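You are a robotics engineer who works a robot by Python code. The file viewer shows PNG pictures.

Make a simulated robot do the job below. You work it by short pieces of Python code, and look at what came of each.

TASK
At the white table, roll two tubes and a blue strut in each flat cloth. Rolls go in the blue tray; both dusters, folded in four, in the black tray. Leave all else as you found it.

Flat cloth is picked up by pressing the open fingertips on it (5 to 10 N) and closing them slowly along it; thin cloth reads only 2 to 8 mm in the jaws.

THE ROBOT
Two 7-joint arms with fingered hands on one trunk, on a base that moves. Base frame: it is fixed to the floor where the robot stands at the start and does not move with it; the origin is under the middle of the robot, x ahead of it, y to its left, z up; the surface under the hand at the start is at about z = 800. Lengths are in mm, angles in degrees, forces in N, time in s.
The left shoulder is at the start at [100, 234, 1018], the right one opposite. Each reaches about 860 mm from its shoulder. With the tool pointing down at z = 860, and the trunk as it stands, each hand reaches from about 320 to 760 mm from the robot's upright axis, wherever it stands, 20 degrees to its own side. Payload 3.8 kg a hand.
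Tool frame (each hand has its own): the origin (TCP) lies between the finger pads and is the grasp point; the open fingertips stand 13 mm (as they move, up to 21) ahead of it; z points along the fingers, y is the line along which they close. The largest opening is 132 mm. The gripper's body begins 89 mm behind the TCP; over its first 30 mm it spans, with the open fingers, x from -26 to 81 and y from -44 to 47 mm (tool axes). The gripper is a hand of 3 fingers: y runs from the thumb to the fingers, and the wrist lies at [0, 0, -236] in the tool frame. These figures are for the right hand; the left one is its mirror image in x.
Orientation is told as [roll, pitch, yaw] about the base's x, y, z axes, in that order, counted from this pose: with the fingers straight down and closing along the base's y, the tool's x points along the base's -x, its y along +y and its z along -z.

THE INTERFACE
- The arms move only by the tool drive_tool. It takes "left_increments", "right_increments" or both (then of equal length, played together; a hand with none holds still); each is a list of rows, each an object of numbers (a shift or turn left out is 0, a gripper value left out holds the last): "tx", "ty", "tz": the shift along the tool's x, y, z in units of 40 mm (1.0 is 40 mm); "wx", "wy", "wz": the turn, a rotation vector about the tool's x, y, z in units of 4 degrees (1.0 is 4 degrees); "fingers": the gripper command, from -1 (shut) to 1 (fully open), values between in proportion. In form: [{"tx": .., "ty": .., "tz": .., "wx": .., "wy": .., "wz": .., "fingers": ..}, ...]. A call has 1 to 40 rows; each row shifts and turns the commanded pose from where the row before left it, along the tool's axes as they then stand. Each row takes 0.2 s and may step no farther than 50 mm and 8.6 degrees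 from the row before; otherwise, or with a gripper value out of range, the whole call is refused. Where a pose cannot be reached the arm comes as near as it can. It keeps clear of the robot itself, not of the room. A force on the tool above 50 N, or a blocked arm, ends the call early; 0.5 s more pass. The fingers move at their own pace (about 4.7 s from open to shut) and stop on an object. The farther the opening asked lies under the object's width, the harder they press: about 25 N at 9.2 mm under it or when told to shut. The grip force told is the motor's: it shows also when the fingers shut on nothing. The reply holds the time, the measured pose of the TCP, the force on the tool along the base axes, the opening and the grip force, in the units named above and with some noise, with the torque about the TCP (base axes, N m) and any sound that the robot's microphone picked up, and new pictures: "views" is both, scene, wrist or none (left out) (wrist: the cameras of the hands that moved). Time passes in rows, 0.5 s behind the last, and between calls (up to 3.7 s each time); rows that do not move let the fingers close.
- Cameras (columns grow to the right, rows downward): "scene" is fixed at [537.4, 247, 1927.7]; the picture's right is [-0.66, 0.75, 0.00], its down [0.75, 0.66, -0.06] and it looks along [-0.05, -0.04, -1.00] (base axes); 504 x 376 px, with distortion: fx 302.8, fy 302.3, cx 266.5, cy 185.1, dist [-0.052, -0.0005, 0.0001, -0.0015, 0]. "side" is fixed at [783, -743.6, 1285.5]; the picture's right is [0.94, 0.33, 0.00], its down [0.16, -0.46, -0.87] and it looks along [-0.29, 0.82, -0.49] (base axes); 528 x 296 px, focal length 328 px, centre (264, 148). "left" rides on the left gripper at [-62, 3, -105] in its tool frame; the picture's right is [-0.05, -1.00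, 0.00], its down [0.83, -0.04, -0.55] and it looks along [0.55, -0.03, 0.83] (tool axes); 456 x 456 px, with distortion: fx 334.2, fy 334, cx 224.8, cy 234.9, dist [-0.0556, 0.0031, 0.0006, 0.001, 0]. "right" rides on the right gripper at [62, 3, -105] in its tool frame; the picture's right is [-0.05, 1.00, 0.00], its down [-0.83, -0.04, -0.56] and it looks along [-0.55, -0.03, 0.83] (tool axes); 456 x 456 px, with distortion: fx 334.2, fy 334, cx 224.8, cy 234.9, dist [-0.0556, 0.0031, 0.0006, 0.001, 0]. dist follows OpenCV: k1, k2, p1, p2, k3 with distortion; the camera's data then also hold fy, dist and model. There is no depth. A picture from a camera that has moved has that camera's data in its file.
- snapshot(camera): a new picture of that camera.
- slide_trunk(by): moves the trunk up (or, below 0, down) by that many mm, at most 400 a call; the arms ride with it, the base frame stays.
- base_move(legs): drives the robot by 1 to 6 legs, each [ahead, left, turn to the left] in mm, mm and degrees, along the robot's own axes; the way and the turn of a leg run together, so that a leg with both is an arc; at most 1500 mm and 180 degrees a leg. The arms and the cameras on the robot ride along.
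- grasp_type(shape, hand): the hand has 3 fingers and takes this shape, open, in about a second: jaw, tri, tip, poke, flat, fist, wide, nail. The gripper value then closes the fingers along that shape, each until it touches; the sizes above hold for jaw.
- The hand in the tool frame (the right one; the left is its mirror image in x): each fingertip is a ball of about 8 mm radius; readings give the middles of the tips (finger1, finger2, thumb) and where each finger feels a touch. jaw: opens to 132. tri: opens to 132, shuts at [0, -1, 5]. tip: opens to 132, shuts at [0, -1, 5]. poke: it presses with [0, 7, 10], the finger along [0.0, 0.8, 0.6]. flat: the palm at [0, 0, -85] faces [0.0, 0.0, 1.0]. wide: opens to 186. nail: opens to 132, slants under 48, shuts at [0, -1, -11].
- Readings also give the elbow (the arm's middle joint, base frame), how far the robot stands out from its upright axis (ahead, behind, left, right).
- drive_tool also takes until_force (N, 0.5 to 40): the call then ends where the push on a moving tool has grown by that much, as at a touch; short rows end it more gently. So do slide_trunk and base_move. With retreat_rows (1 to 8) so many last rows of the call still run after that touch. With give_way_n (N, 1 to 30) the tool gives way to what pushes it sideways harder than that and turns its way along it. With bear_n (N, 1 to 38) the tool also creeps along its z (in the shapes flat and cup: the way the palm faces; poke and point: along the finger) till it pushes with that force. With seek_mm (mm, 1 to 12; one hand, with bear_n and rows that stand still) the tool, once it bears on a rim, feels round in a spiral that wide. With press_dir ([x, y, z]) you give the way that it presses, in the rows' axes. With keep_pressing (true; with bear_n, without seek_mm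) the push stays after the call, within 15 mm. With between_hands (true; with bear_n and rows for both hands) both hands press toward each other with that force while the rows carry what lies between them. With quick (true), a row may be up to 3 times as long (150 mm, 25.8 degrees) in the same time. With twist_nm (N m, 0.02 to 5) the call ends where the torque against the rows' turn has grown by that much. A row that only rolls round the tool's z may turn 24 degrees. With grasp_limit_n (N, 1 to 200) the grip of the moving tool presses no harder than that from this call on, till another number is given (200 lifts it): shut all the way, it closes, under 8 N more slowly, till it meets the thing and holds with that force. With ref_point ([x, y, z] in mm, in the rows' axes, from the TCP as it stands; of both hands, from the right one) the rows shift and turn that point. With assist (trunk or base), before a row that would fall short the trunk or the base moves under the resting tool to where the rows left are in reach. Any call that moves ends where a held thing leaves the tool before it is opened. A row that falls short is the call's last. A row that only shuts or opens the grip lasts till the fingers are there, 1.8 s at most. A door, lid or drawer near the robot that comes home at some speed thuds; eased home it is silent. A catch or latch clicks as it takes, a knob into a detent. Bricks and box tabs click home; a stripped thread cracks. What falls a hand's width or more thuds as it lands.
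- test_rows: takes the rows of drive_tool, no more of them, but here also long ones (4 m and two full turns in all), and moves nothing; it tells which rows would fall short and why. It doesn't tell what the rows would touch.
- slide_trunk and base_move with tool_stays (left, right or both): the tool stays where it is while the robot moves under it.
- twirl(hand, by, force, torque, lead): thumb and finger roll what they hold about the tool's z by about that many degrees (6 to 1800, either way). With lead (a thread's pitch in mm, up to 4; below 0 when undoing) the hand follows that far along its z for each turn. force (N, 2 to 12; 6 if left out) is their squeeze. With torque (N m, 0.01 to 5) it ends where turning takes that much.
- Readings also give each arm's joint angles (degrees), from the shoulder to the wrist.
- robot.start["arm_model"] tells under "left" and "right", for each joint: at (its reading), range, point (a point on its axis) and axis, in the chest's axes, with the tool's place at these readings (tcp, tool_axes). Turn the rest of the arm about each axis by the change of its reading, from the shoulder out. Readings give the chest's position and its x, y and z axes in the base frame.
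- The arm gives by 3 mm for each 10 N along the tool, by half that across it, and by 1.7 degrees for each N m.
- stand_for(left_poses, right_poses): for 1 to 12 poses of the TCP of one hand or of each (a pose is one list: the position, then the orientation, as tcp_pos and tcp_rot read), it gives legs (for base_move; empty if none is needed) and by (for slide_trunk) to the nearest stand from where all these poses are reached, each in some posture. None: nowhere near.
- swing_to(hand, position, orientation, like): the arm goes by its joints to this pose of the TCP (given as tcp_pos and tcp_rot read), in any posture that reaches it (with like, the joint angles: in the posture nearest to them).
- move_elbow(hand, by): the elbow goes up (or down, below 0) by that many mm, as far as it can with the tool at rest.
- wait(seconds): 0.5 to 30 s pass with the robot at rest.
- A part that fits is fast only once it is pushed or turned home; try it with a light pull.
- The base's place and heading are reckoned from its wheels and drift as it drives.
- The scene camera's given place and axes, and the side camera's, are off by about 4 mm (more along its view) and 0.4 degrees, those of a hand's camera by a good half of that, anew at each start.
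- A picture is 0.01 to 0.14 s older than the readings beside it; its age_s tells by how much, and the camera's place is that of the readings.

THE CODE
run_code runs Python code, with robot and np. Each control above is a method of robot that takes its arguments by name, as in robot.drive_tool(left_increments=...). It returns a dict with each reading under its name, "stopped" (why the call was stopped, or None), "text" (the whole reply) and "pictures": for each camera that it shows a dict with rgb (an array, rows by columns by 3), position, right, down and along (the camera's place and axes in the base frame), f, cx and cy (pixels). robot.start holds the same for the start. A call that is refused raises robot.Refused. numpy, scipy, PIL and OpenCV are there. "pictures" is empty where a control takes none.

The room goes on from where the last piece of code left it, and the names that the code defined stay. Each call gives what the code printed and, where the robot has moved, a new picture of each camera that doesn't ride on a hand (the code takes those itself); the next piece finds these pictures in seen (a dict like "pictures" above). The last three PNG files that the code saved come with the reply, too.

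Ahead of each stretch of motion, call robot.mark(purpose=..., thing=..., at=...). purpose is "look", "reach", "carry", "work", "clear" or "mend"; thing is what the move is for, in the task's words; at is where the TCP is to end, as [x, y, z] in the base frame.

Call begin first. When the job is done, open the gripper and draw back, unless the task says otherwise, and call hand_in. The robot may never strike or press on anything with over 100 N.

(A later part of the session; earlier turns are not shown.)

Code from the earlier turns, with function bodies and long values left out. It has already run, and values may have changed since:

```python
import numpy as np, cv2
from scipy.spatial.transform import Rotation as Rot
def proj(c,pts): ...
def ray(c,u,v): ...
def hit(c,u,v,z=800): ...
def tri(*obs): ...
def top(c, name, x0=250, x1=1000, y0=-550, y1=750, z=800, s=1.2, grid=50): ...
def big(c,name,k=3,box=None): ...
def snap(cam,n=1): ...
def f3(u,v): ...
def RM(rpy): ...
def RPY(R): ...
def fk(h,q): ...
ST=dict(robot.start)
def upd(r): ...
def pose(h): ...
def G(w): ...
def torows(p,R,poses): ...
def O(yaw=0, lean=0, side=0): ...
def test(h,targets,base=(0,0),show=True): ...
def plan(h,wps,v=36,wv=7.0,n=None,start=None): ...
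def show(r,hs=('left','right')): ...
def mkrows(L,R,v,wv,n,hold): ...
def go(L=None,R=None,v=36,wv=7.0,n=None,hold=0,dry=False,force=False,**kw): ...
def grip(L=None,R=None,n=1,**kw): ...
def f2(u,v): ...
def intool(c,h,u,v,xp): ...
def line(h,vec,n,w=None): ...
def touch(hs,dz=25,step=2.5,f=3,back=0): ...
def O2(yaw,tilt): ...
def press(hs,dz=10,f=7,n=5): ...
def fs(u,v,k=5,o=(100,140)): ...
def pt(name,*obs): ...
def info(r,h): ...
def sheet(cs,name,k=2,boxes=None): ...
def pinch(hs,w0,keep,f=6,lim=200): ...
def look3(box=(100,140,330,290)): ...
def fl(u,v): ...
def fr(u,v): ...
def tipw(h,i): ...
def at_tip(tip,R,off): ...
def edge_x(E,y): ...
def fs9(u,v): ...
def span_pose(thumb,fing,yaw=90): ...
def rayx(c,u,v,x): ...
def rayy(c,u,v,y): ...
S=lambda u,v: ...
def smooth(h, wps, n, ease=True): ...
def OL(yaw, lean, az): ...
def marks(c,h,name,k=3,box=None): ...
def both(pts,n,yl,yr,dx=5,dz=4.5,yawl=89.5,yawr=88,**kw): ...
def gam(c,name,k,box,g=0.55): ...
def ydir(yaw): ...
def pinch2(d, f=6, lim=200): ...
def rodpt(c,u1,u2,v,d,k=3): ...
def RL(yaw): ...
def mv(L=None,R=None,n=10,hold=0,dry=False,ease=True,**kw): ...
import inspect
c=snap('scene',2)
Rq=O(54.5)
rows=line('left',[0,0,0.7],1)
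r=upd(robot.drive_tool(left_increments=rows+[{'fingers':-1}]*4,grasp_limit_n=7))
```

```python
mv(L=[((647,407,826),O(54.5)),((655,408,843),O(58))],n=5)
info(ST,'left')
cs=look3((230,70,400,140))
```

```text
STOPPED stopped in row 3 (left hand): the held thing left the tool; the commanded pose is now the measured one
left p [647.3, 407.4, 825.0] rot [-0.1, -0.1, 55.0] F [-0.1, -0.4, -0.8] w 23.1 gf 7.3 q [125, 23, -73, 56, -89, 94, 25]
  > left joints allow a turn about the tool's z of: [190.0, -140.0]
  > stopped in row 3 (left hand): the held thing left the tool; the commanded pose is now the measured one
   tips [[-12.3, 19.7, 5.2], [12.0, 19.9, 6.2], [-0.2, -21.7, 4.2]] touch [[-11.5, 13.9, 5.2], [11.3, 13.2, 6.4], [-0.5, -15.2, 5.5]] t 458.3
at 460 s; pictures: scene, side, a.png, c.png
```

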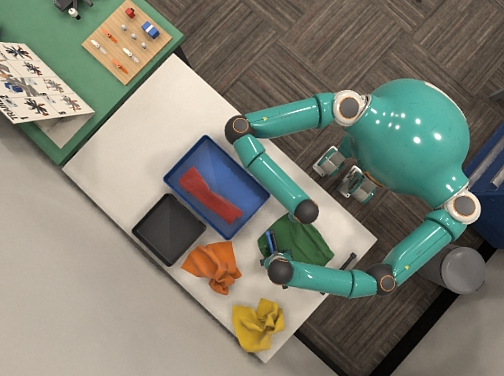

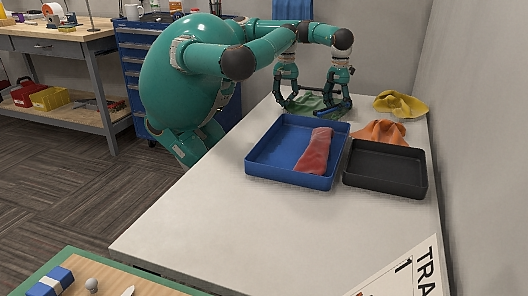

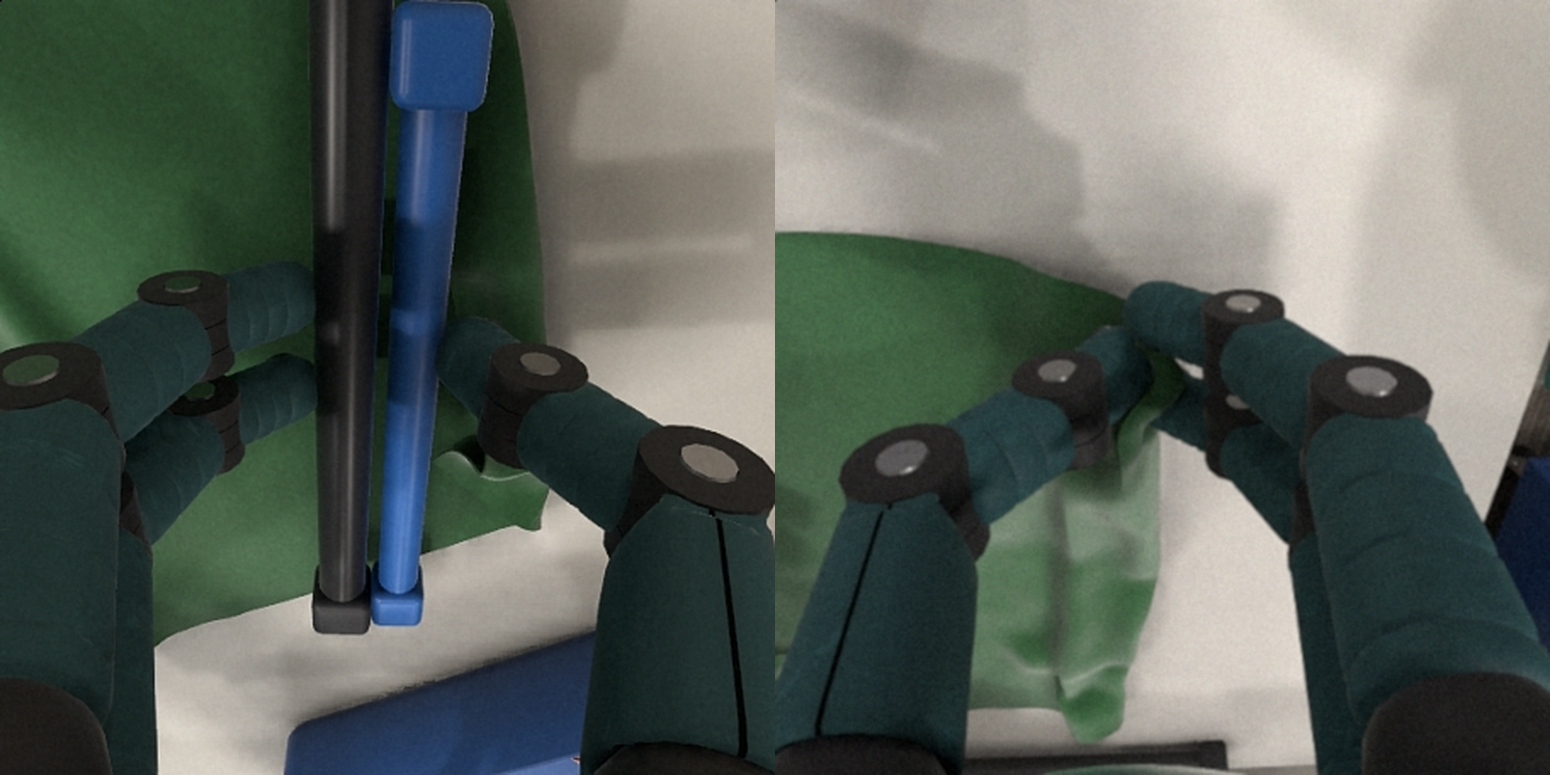

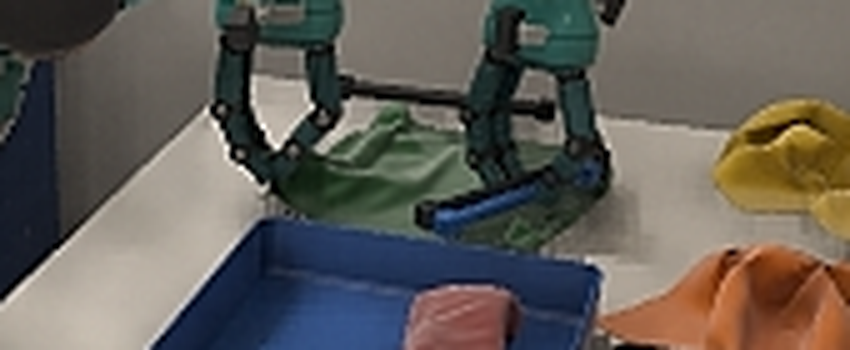

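```python
robot.mark(purpose="mend",thing="tube and blue strut, set beside the cloth",at=[740,425,813])
mv(L=[((665,410,848),O(62)),((715,420,848),O(82)),((740,425,830),O(90)),((740,425,816),O(90))],n=11)
r=press(['left'],dz=2,f=2.0,n=3)
cs=look3((230,70,420,150))
```

```text
NOT MOVED left hand would fall short: row 7, 8, 9 (row 7: the arm is stretched; short by 10.0 mm and 3.0 degrees; no clear posture reaches the last pose from here; it does with the base 100.0 mm ahead and 0.0 to the left; it does with the tool turned by [0.0, -30.0, 0.0] degrees about the base axes; with assist the robot looks for a place from which the rows are in reach)
left fingertips at the last pose, as now bent (base frame): [[720.0, 437.0, 811.0], [720.0, 413.0, 810.0], [762.0, 425.0, 812.0]]
Traceback (most recent call last):
  File "code149", line 2, in <module>
    mv(L=[((665,410,848),O(62)),((715,420,848),O(82)),((740,425,830),O(90)),((740,425,816),O(90))],n=11)
    ~~^^^^^^^^^^^^^^^^^^^^^^^^^^^^^^^^^^^^^^^^^^^^^^^^^^^^^^^^^^^^^^^^^^^^^^^^^^^^^^^^^^^^^^^^^^^^^^^^^^
  File "code142", line 10, in mv
    if 'fall short' in t: print('NOT MOVED',t); raise RuntimeError('short')
                                                ^^^^^^^^^^^^^^^^^^^^^^^^^^^
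RuntimeError: short
at 460 s; pictures: scene, side
```

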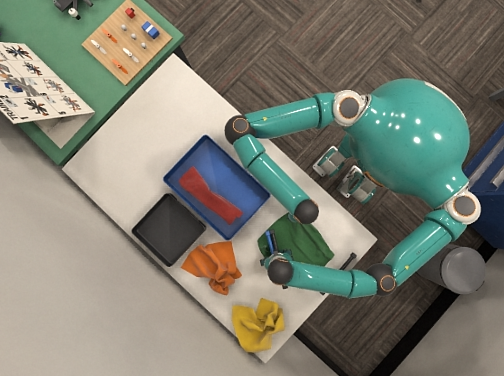

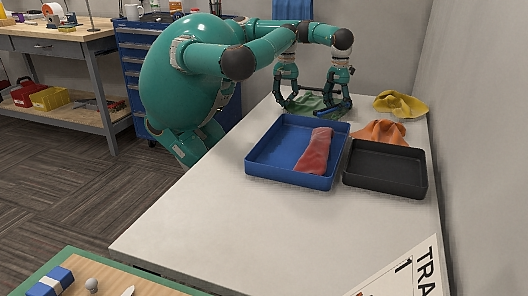

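```python
robot.mark(purpose="mend",thing="tube and blue strut, set beside the cloth",at=[738,485,813])
mv(L=[((662,418,846),O(60)),((712,462,846),O(80)),((738,485,830),O(90)),((738,485,816),O(90))],n=11)
r=press(['left'],dz=2,f=2.0,n=3)
cs=look3((230,70,420,150))
```

```text
left p [737.4, 485.0, 815.4] rot [0.1, 0.1, 89.9] F [0.0, -0.1, -0.4] w 23.1 gf 7.1 q [127, 14, -73, 14, -91, 93, 28]
  > left joints allow a turn about the tool's z of: [200.0, -150.0]
left p [737.6, 484.9, 811.6] rot [0.0, 0.0, 89.8] F [-0.3, 0.2, 2.5] w 23.1 gf 7.0 q [127, 13, -74, 14, -91, 93, 28]
  > left joints allow a turn about the tool's z of: [200.0, -150.0]
[[-11.8, 14.8, 7.8], [10.7, 14.0, 6.0], [0.4, -15.9, 5.5]]
at 465 s; pictures: scene, side, a.png, c.png
```

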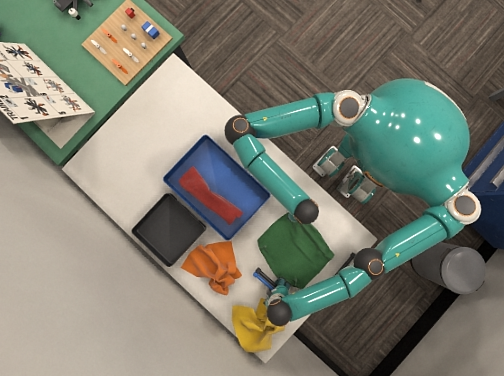

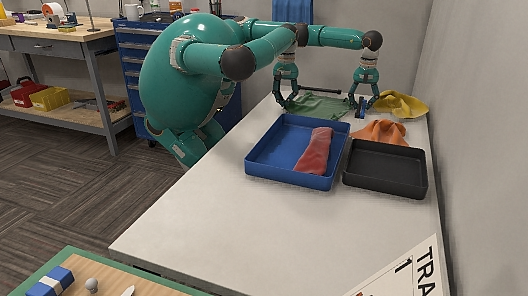

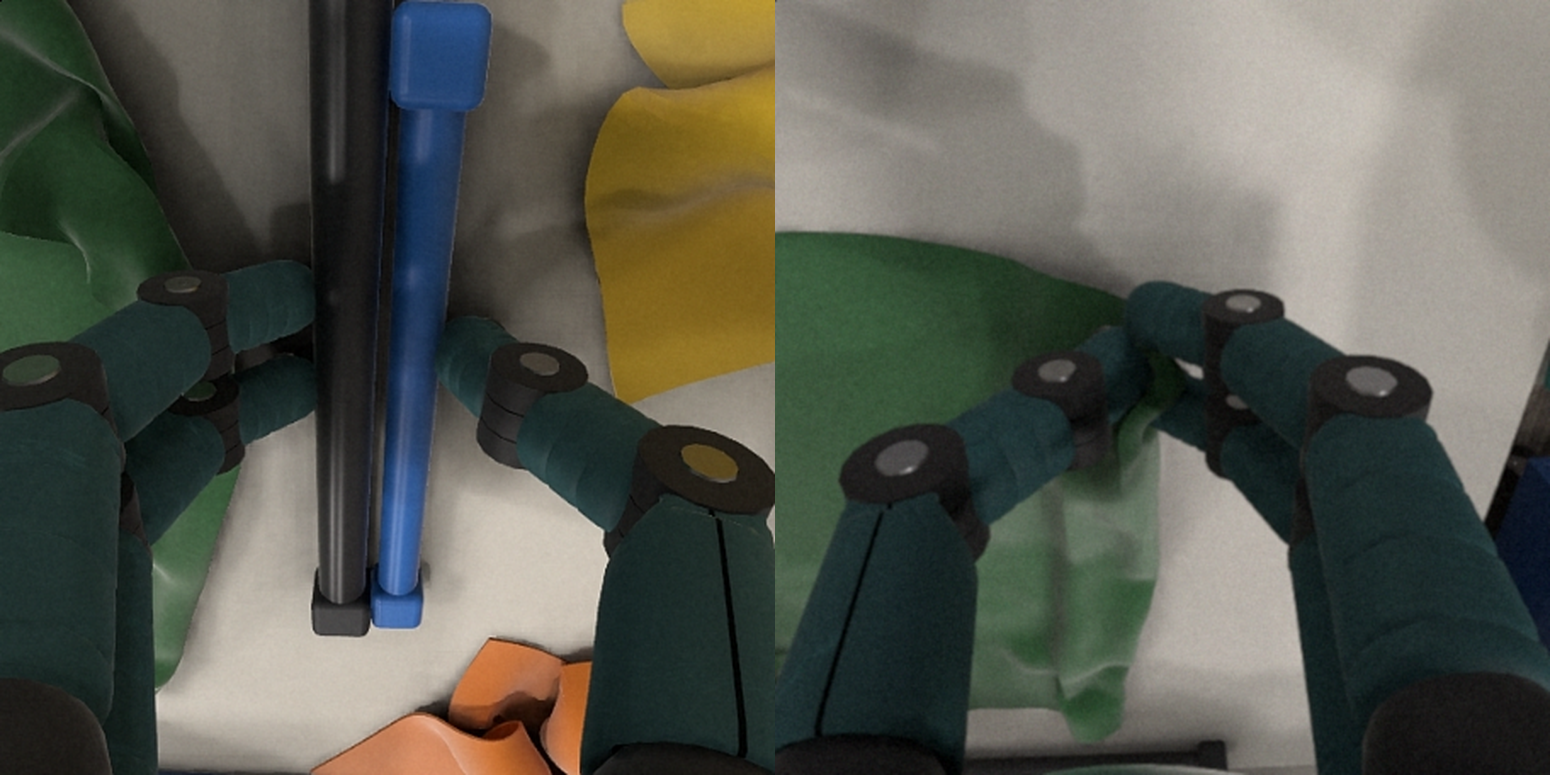

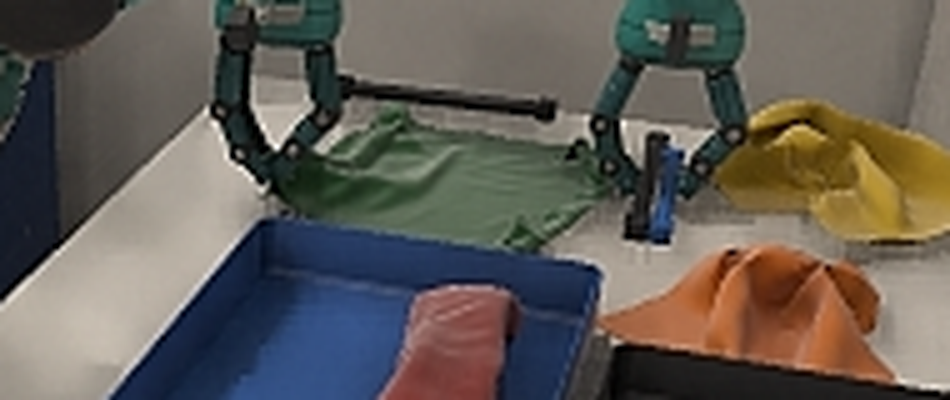

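```python
robot.mark(purpose="clear",thing="tube and blue strut",at=[730,490,870])
grip(L=36,n=3)
Lp=[((738,485,835),O(90),36),((720,500,885),O(90,3,-5),40),((620,580,940),O(90,5,-35),48),((550,590,950),O(90,0,-65),50)]
Rp=[((478,351,880),O(89,3)),((495,356,970),O(89,15)),((528,362,1090),O(89,35)),((550,365,1185),O(89,52))]
mv(L=Lp,R=Rp,n=16,dry=True)
```

```text
left p [737.5, 485.2, 810.7] rot [0.1, 0.1, 89.8] F [-0.7, 0.0, 2.1] w 34.0 gf 0.1 q [126, 14, -74, 15, -91, 93, 28]
  > left joints allow a turn about the tool's z of: [200.0, -150.0]
16 [(27.5, 7.1), (27.2, 4.4)] every row is in reach
at 467 s; pictures: scene, side
```

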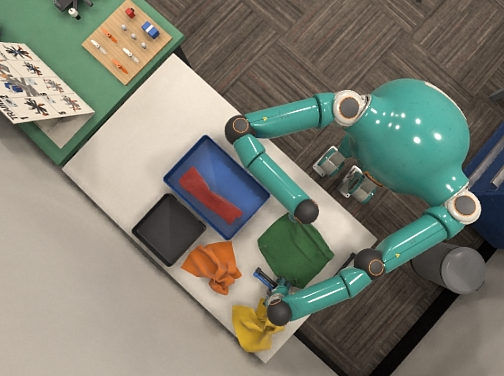

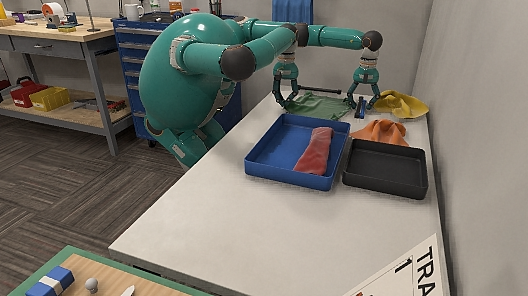

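```python
c=snap('scene',2); big(c,'b.png',3,(0,0,504,376))
for uv in [(420,305),(380,338),(480,252),(340,370)]:
    print(uv,np.round(hit(c,*uv,0)),np.round(hit(c,*uv,100)))
print({k:ST[k] for k in ST if 'elbow' in k or 'stand' in k or 'chest' in k or 'trunk' in k})
```

```text
(420, 305) [ 378. 1413.    0.] [ 386. 1352.  100.]
(380, 338) [ 703. 1351.    0.] [ 695. 1294.  100.]
(480, 252) [-141. 1502.    0.] [-106. 1437.  100.]
(340, 370) [1020. 1290.    0.] [ 995. 1236.  100.]
{'left_elbow': [462.0, 599.0, 1033.0], 'right_elbow': [425.0, 56.0, 1055.9], 'trunk travel left (down, up)': [-311.0, 171.0], 'stands out': [750.0, 290.0, 310.0, 480.0], 'chest position': [109.2, 468.5, 1011.5], 'chest axes': [[0.8493, 0.0049, -0.5278], [-0.0058, 1.0, 0.0], [0.5278, 0.0031, 0.8493]]}
at 467 s; pictures: b.png
```

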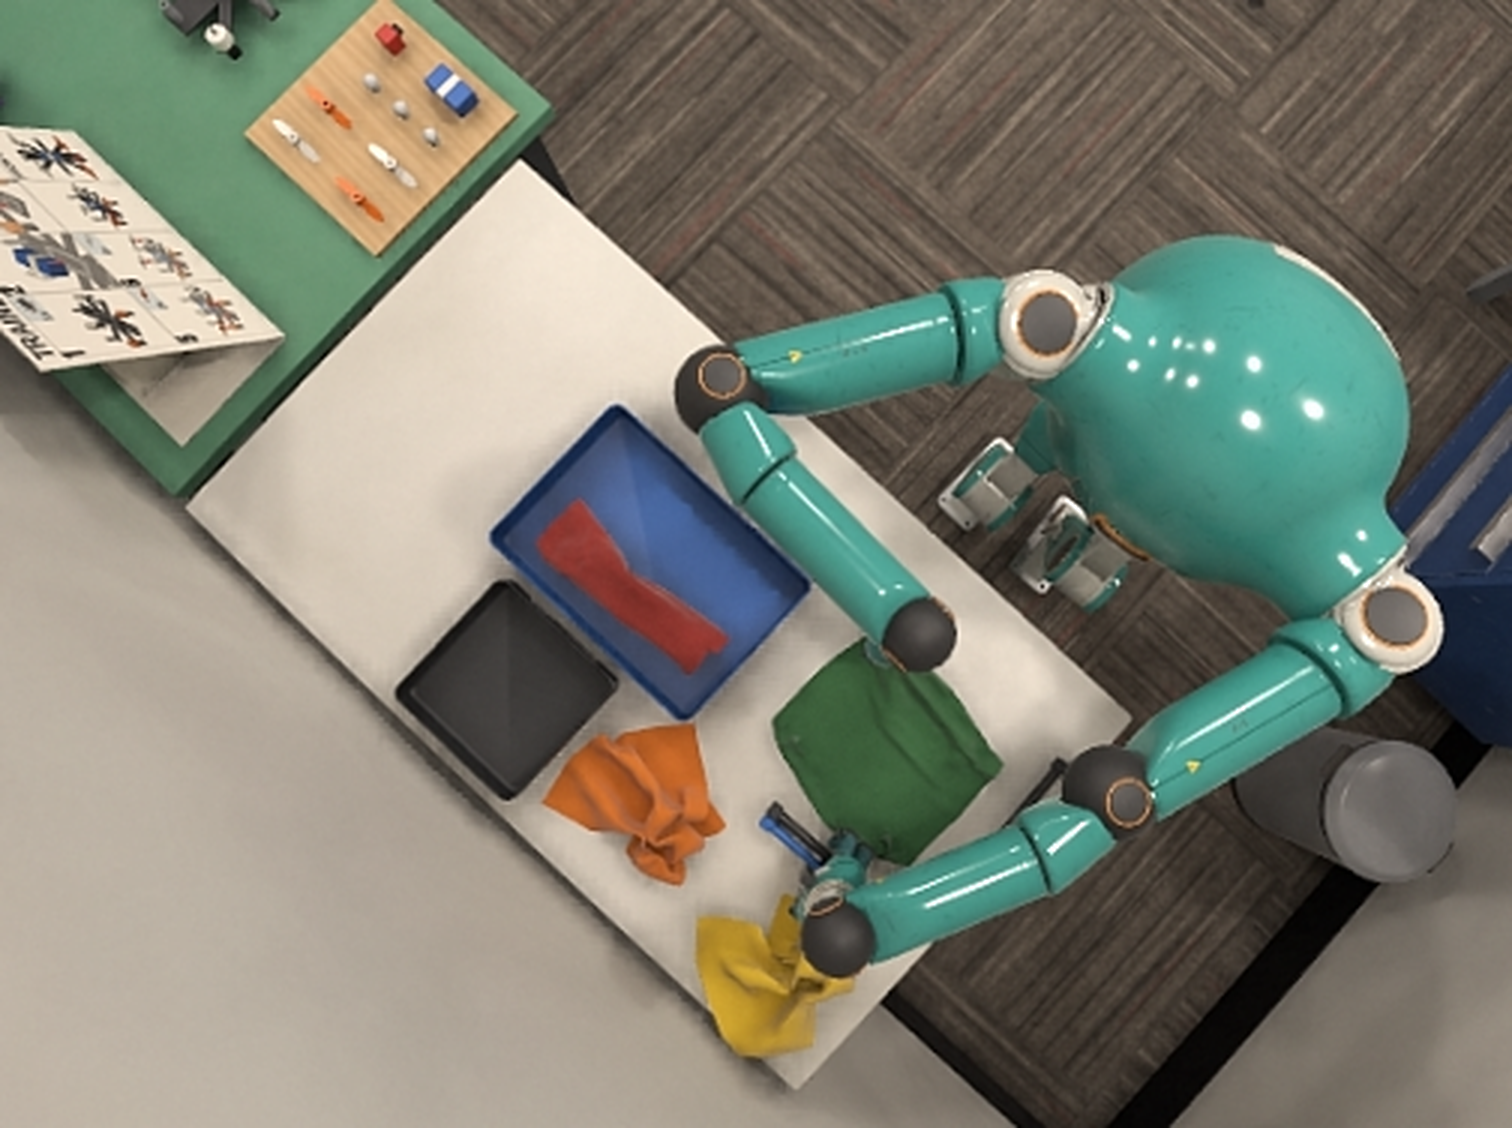

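```python
robot.mark(purpose="mend",thing="green cloth, lifted by a corner to unfurl",at=[550,365,1185])
mv(L=Lp,R=Rp,n=18)
info(ST,'right'); print(ST['left_elbow'])
cs=look3((220,20,420,150))
```

```text
left p [549.5, 588.9, 948.9] rot [-0.5, 64.8, 89.8] F [-0.3, 0.0, 0.3] w 49.8 gf 0.2 q [77, 82, -31, 108, -40, 58, 34]
right p [550.2, 364.7, 1185.5] rot [-52.0, -1.0, 89.6] F [0.5, -0.2, -0.2] w 0.0 gf 25.2 q [156, 66, -63, 114, 85, -105, -100]
  > left joints allow a turn about the tool's z of: [230.0, -160.0]
  > right joints allow a turn about the tool's z of: [270.0, -70.0]
   tips [[11.6, 3.3, 6.1], [-11.9, 3.2, 6.7], [-0.6, -5.9, 3.7]] touch [None, None, [-5.2, -57.8, 13.3]] t 471.1
[318.1, 983.1, 987.0]
at 473 s; pictures: scene, side, a.png, c.png
```

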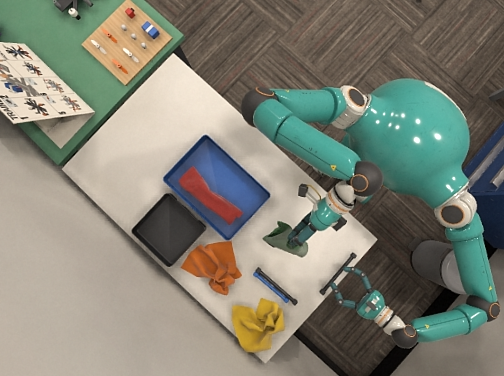

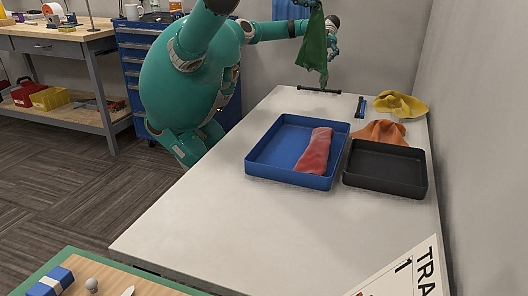

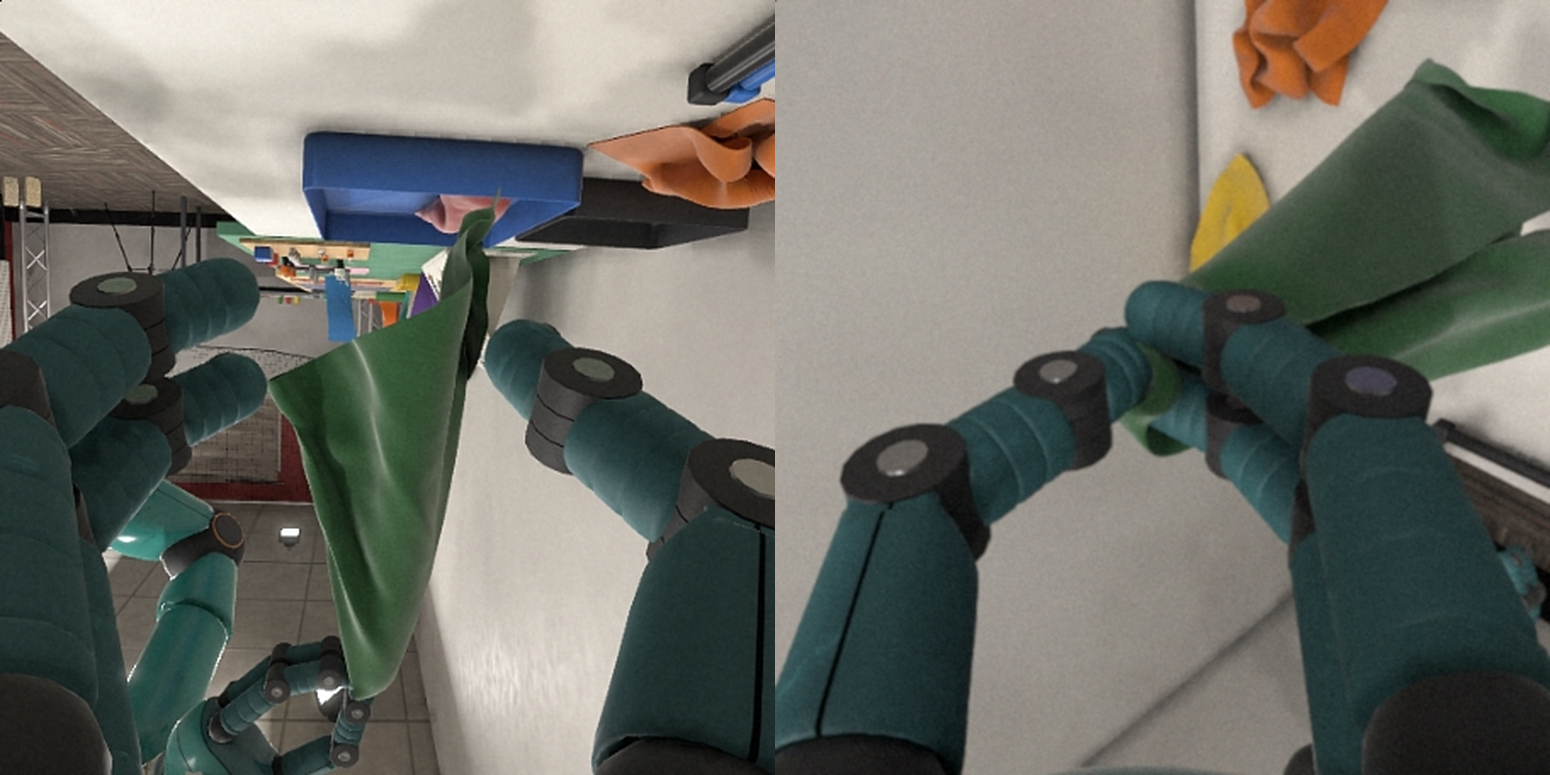

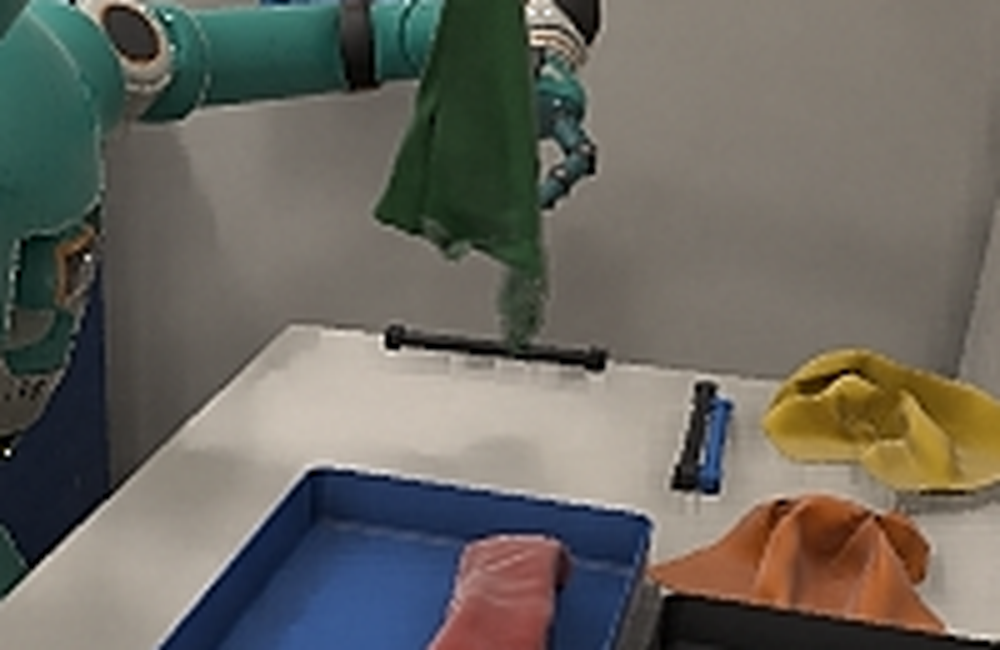

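```python
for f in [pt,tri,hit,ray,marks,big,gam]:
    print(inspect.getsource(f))
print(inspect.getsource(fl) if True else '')
cL=snap('left'); cR=snap('right'); cS=snap('side',2); cC=snap('scene',2)
big(cC,'b.png',10,(250,190,340,270)); big(cL,'a.png',4,(120,90,330,430)); big(cS,'c.png',10,(280,0,360,100))
```

```text
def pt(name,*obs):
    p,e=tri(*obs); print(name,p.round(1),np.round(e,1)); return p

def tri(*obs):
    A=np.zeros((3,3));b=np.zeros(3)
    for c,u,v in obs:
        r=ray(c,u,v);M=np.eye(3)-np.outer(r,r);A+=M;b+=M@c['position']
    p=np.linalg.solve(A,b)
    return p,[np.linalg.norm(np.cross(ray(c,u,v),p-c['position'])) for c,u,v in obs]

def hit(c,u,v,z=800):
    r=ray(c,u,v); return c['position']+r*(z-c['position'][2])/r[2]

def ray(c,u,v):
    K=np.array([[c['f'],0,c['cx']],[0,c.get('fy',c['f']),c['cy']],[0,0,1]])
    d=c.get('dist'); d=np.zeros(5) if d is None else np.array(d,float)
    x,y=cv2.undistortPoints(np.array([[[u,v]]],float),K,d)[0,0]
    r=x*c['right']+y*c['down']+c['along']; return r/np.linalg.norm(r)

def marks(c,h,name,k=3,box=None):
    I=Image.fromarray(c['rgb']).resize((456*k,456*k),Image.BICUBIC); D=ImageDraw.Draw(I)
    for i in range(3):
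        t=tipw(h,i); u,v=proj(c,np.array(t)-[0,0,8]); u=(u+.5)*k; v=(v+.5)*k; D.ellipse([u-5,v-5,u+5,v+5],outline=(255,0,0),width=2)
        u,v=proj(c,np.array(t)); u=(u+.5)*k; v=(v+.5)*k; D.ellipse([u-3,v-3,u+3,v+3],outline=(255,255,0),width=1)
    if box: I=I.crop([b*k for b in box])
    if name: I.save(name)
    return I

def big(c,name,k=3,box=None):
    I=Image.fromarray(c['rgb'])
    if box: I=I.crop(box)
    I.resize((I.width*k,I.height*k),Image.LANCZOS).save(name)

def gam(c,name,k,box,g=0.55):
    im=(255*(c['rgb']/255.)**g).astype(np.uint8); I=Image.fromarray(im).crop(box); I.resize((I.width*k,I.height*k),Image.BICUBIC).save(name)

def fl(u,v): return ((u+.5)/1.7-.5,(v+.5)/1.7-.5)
at 473 s; pictures: b.png, a.png, c.png
```

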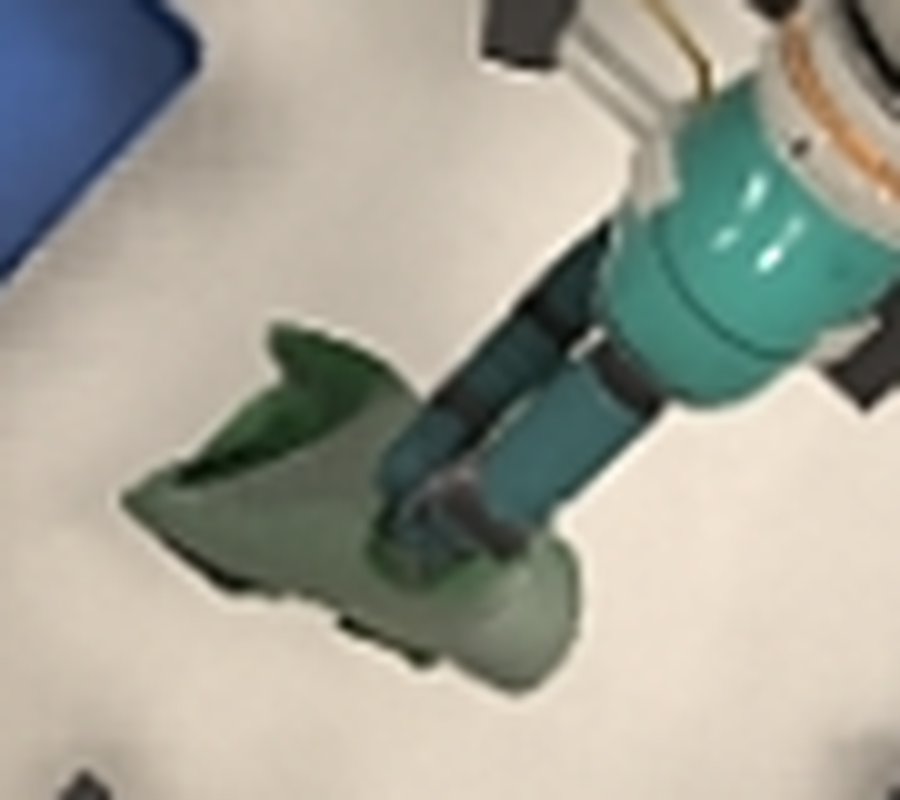

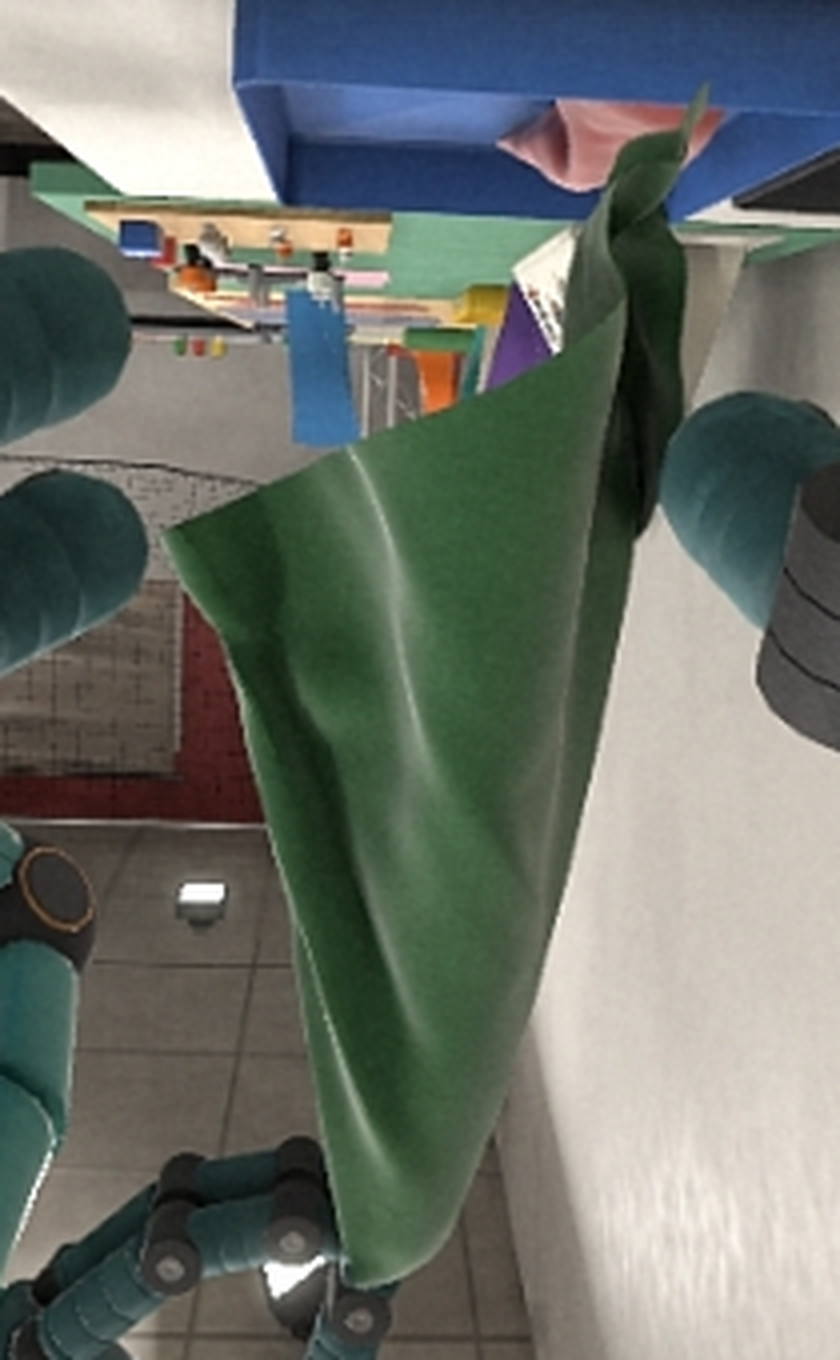

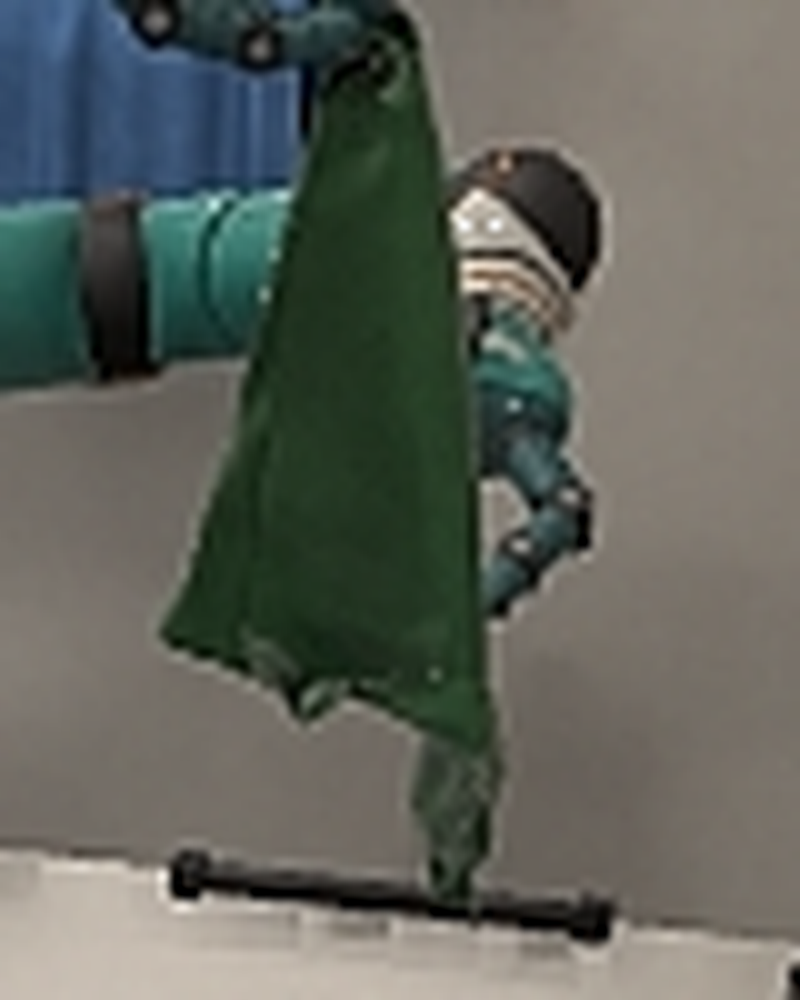

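```python
def cp(box,k,u,v): return (box[0]+(u+.5)/k-.5, box[1]+(v+.5)/k-.5)
bl=(120,90); bs=(280,0)
K=pt('corner',(cL,*cp(bl,4,162,531)),(cS,*cp(bs,10,160,637)))
B=pt('bottom',(cL,*cp(bl,4,708,82)),(cS,*cp(bs,10,460,905)))
print(np.linalg.norm(K-pose('right')[0]),np.linalg.norm(B-pose('right')[0]))
print(proj(cC,K),proj(cR,K),proj(cC,B))
# side-camera offset: known tips
for h in ('left','right'):
    print(h,[np.round((proj(cS,np.array(tipw(h,i)))-bs+.5)*10) for i in range(3)])
print([np.round((proj(cL,np.array(tipw('right',i)))-bl+.5)*4) for i in range(3)])
big(cR,'a.png',3)
```

```text
corner [496.7 410.5 972.4] [0.1 0.1]
bottom [608.  438.3 875.2] [1.2 1.2]
224.41349162183187 324.08818347913234
[314.10452545 228.02429651] [527.67774078 191.97288539] [294.61534005 255.45096258]
left [array([314., 623.]), array([315., 573.]), array([478., 611.])]
right [array([321.,  36.]), array([339.,  29.]), array([343.,   2.])]
[array([ 379., 1216.]), array([ 380., 1267.]), array([ 391., 1269.])]
at 473 s; pictures: a.png
```

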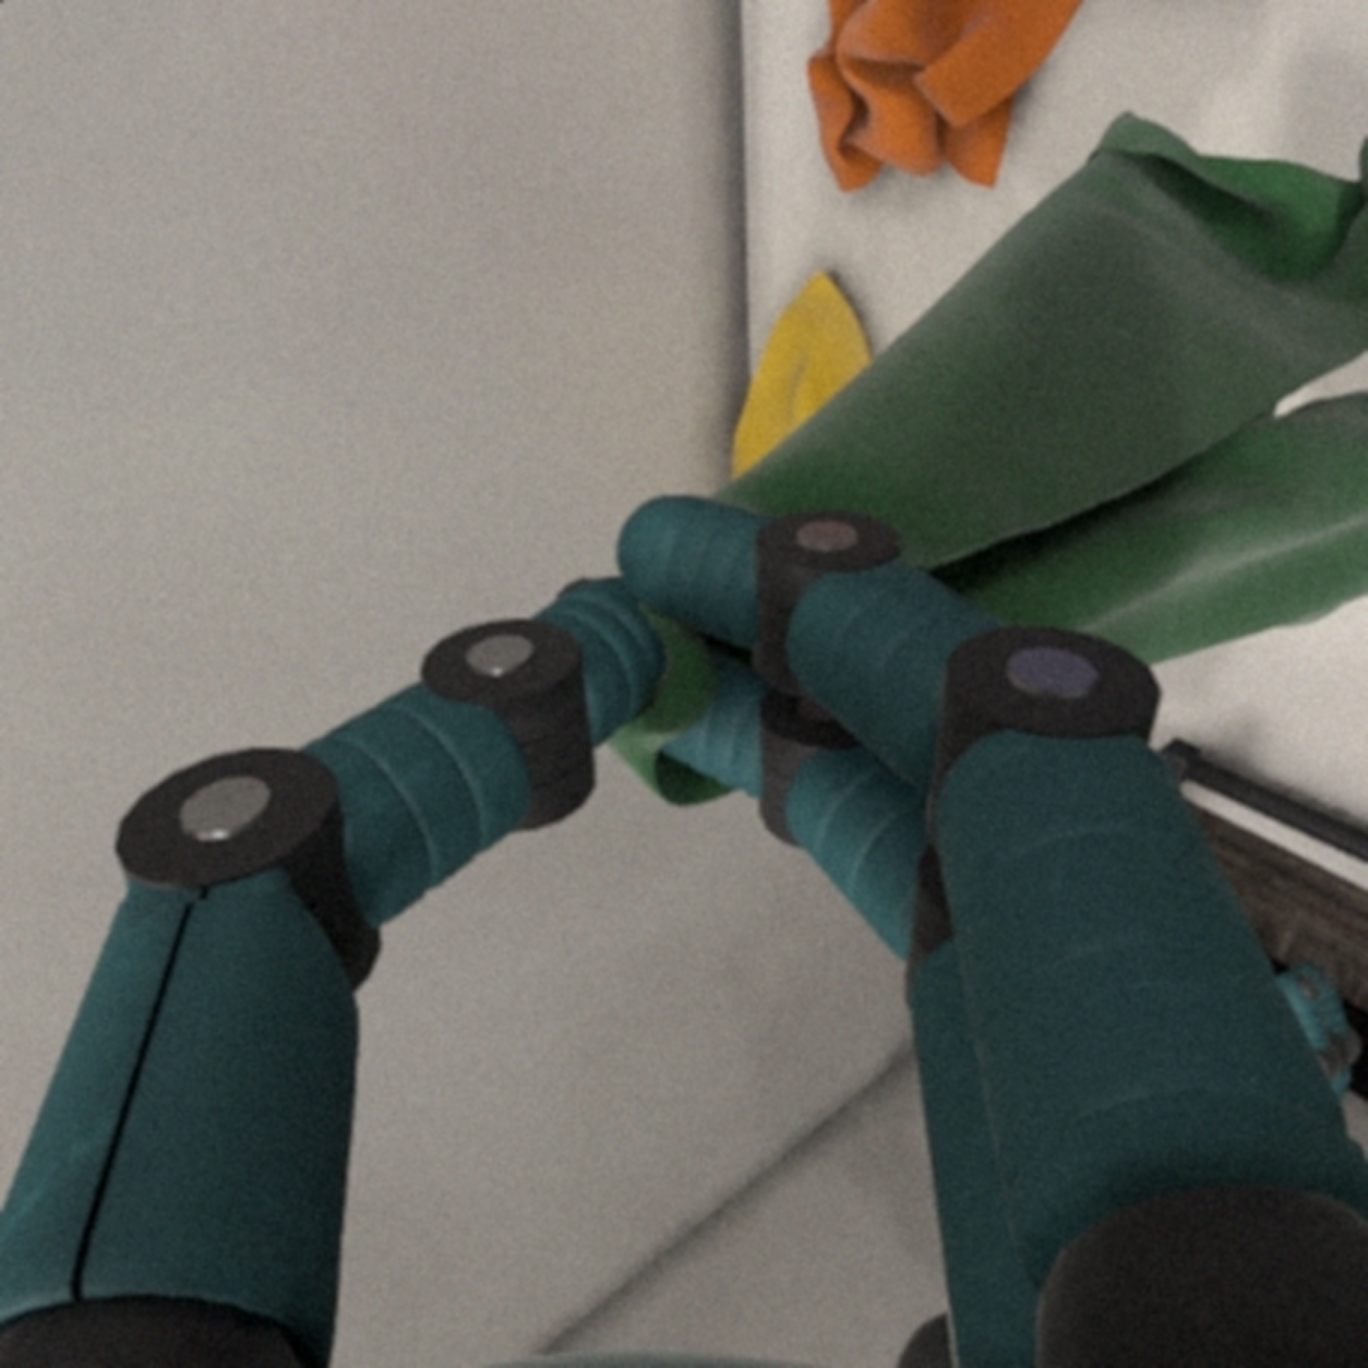

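```python
def Rz(a): return Rot.from_euler('z',a,degrees=True).as_matrix()
Rl=Rz(65)@O(90,0,-70)
Kx=np.array([622,385,974.])
pre=Kx-Rl[:,2]*75+[0,0,12]
print(pre,Rl.round(2))
Lp=[((545,520,975),Rz(25)@O(90,0,-67),44),(pre,Rl,44)]
Rp=[((680,360,1185),O(89,52))]
mv(L=Lp,R=Rp,n=14,dry=True)
```

```text
[ 558.12619453  414.78484465 1011.65151075] [[ 0.31 -0.42  0.85]
 [-0.14 -0.91 -0.4 ]
 [ 0.94 -0.   -0.34]]
14 [(16.5, 5.8), (11.5, 0.0)] every row is in reach
at 473 s; pictures: scene, side
```

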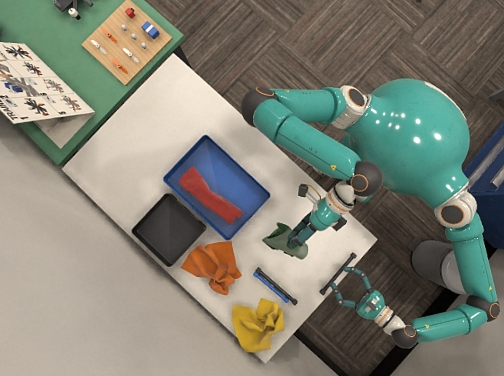

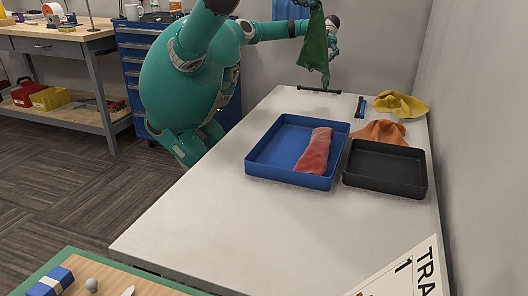

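```python
robot.mark(purpose="reach",thing="second corner of the green cloth",at=[635,385,985])
cL0=cL
mv(L=Lp,R=Rp,n=14)
print(ST['left_elbow'])
cs=look3((260,0,420,130)); cL,cR=cs; cS=snap('side',2); cC=snap('scene',2)
big(cC,'b.png',8,(220,190,340,300))
```

```text
left p [558.1, 415.2, 1012.2] rot [1.1, 69.9, 156.0] F [-0.2, 0.3, -0.1] w 43.7 gf 0.1 q [111, 40, -51, 135, -151, 100, 164]
right p [679.4, 360.2, 1184.4] rot [-52.2, -0.7, 89.1] F [0.6, 0.0, 0.2] w 0.0 gf 24.7 q [150, 61, -69, 93, 74, -94, -116]
  > left joints allow a turn about the tool's z of: [360.0, -30.0]
  > right joints allow a turn about the tool's z of: [300.0, -50.0]
[471.9, 768.0, 993.9]
at 479 s; pictures: scene, side, a.png, c.png, b.png
```

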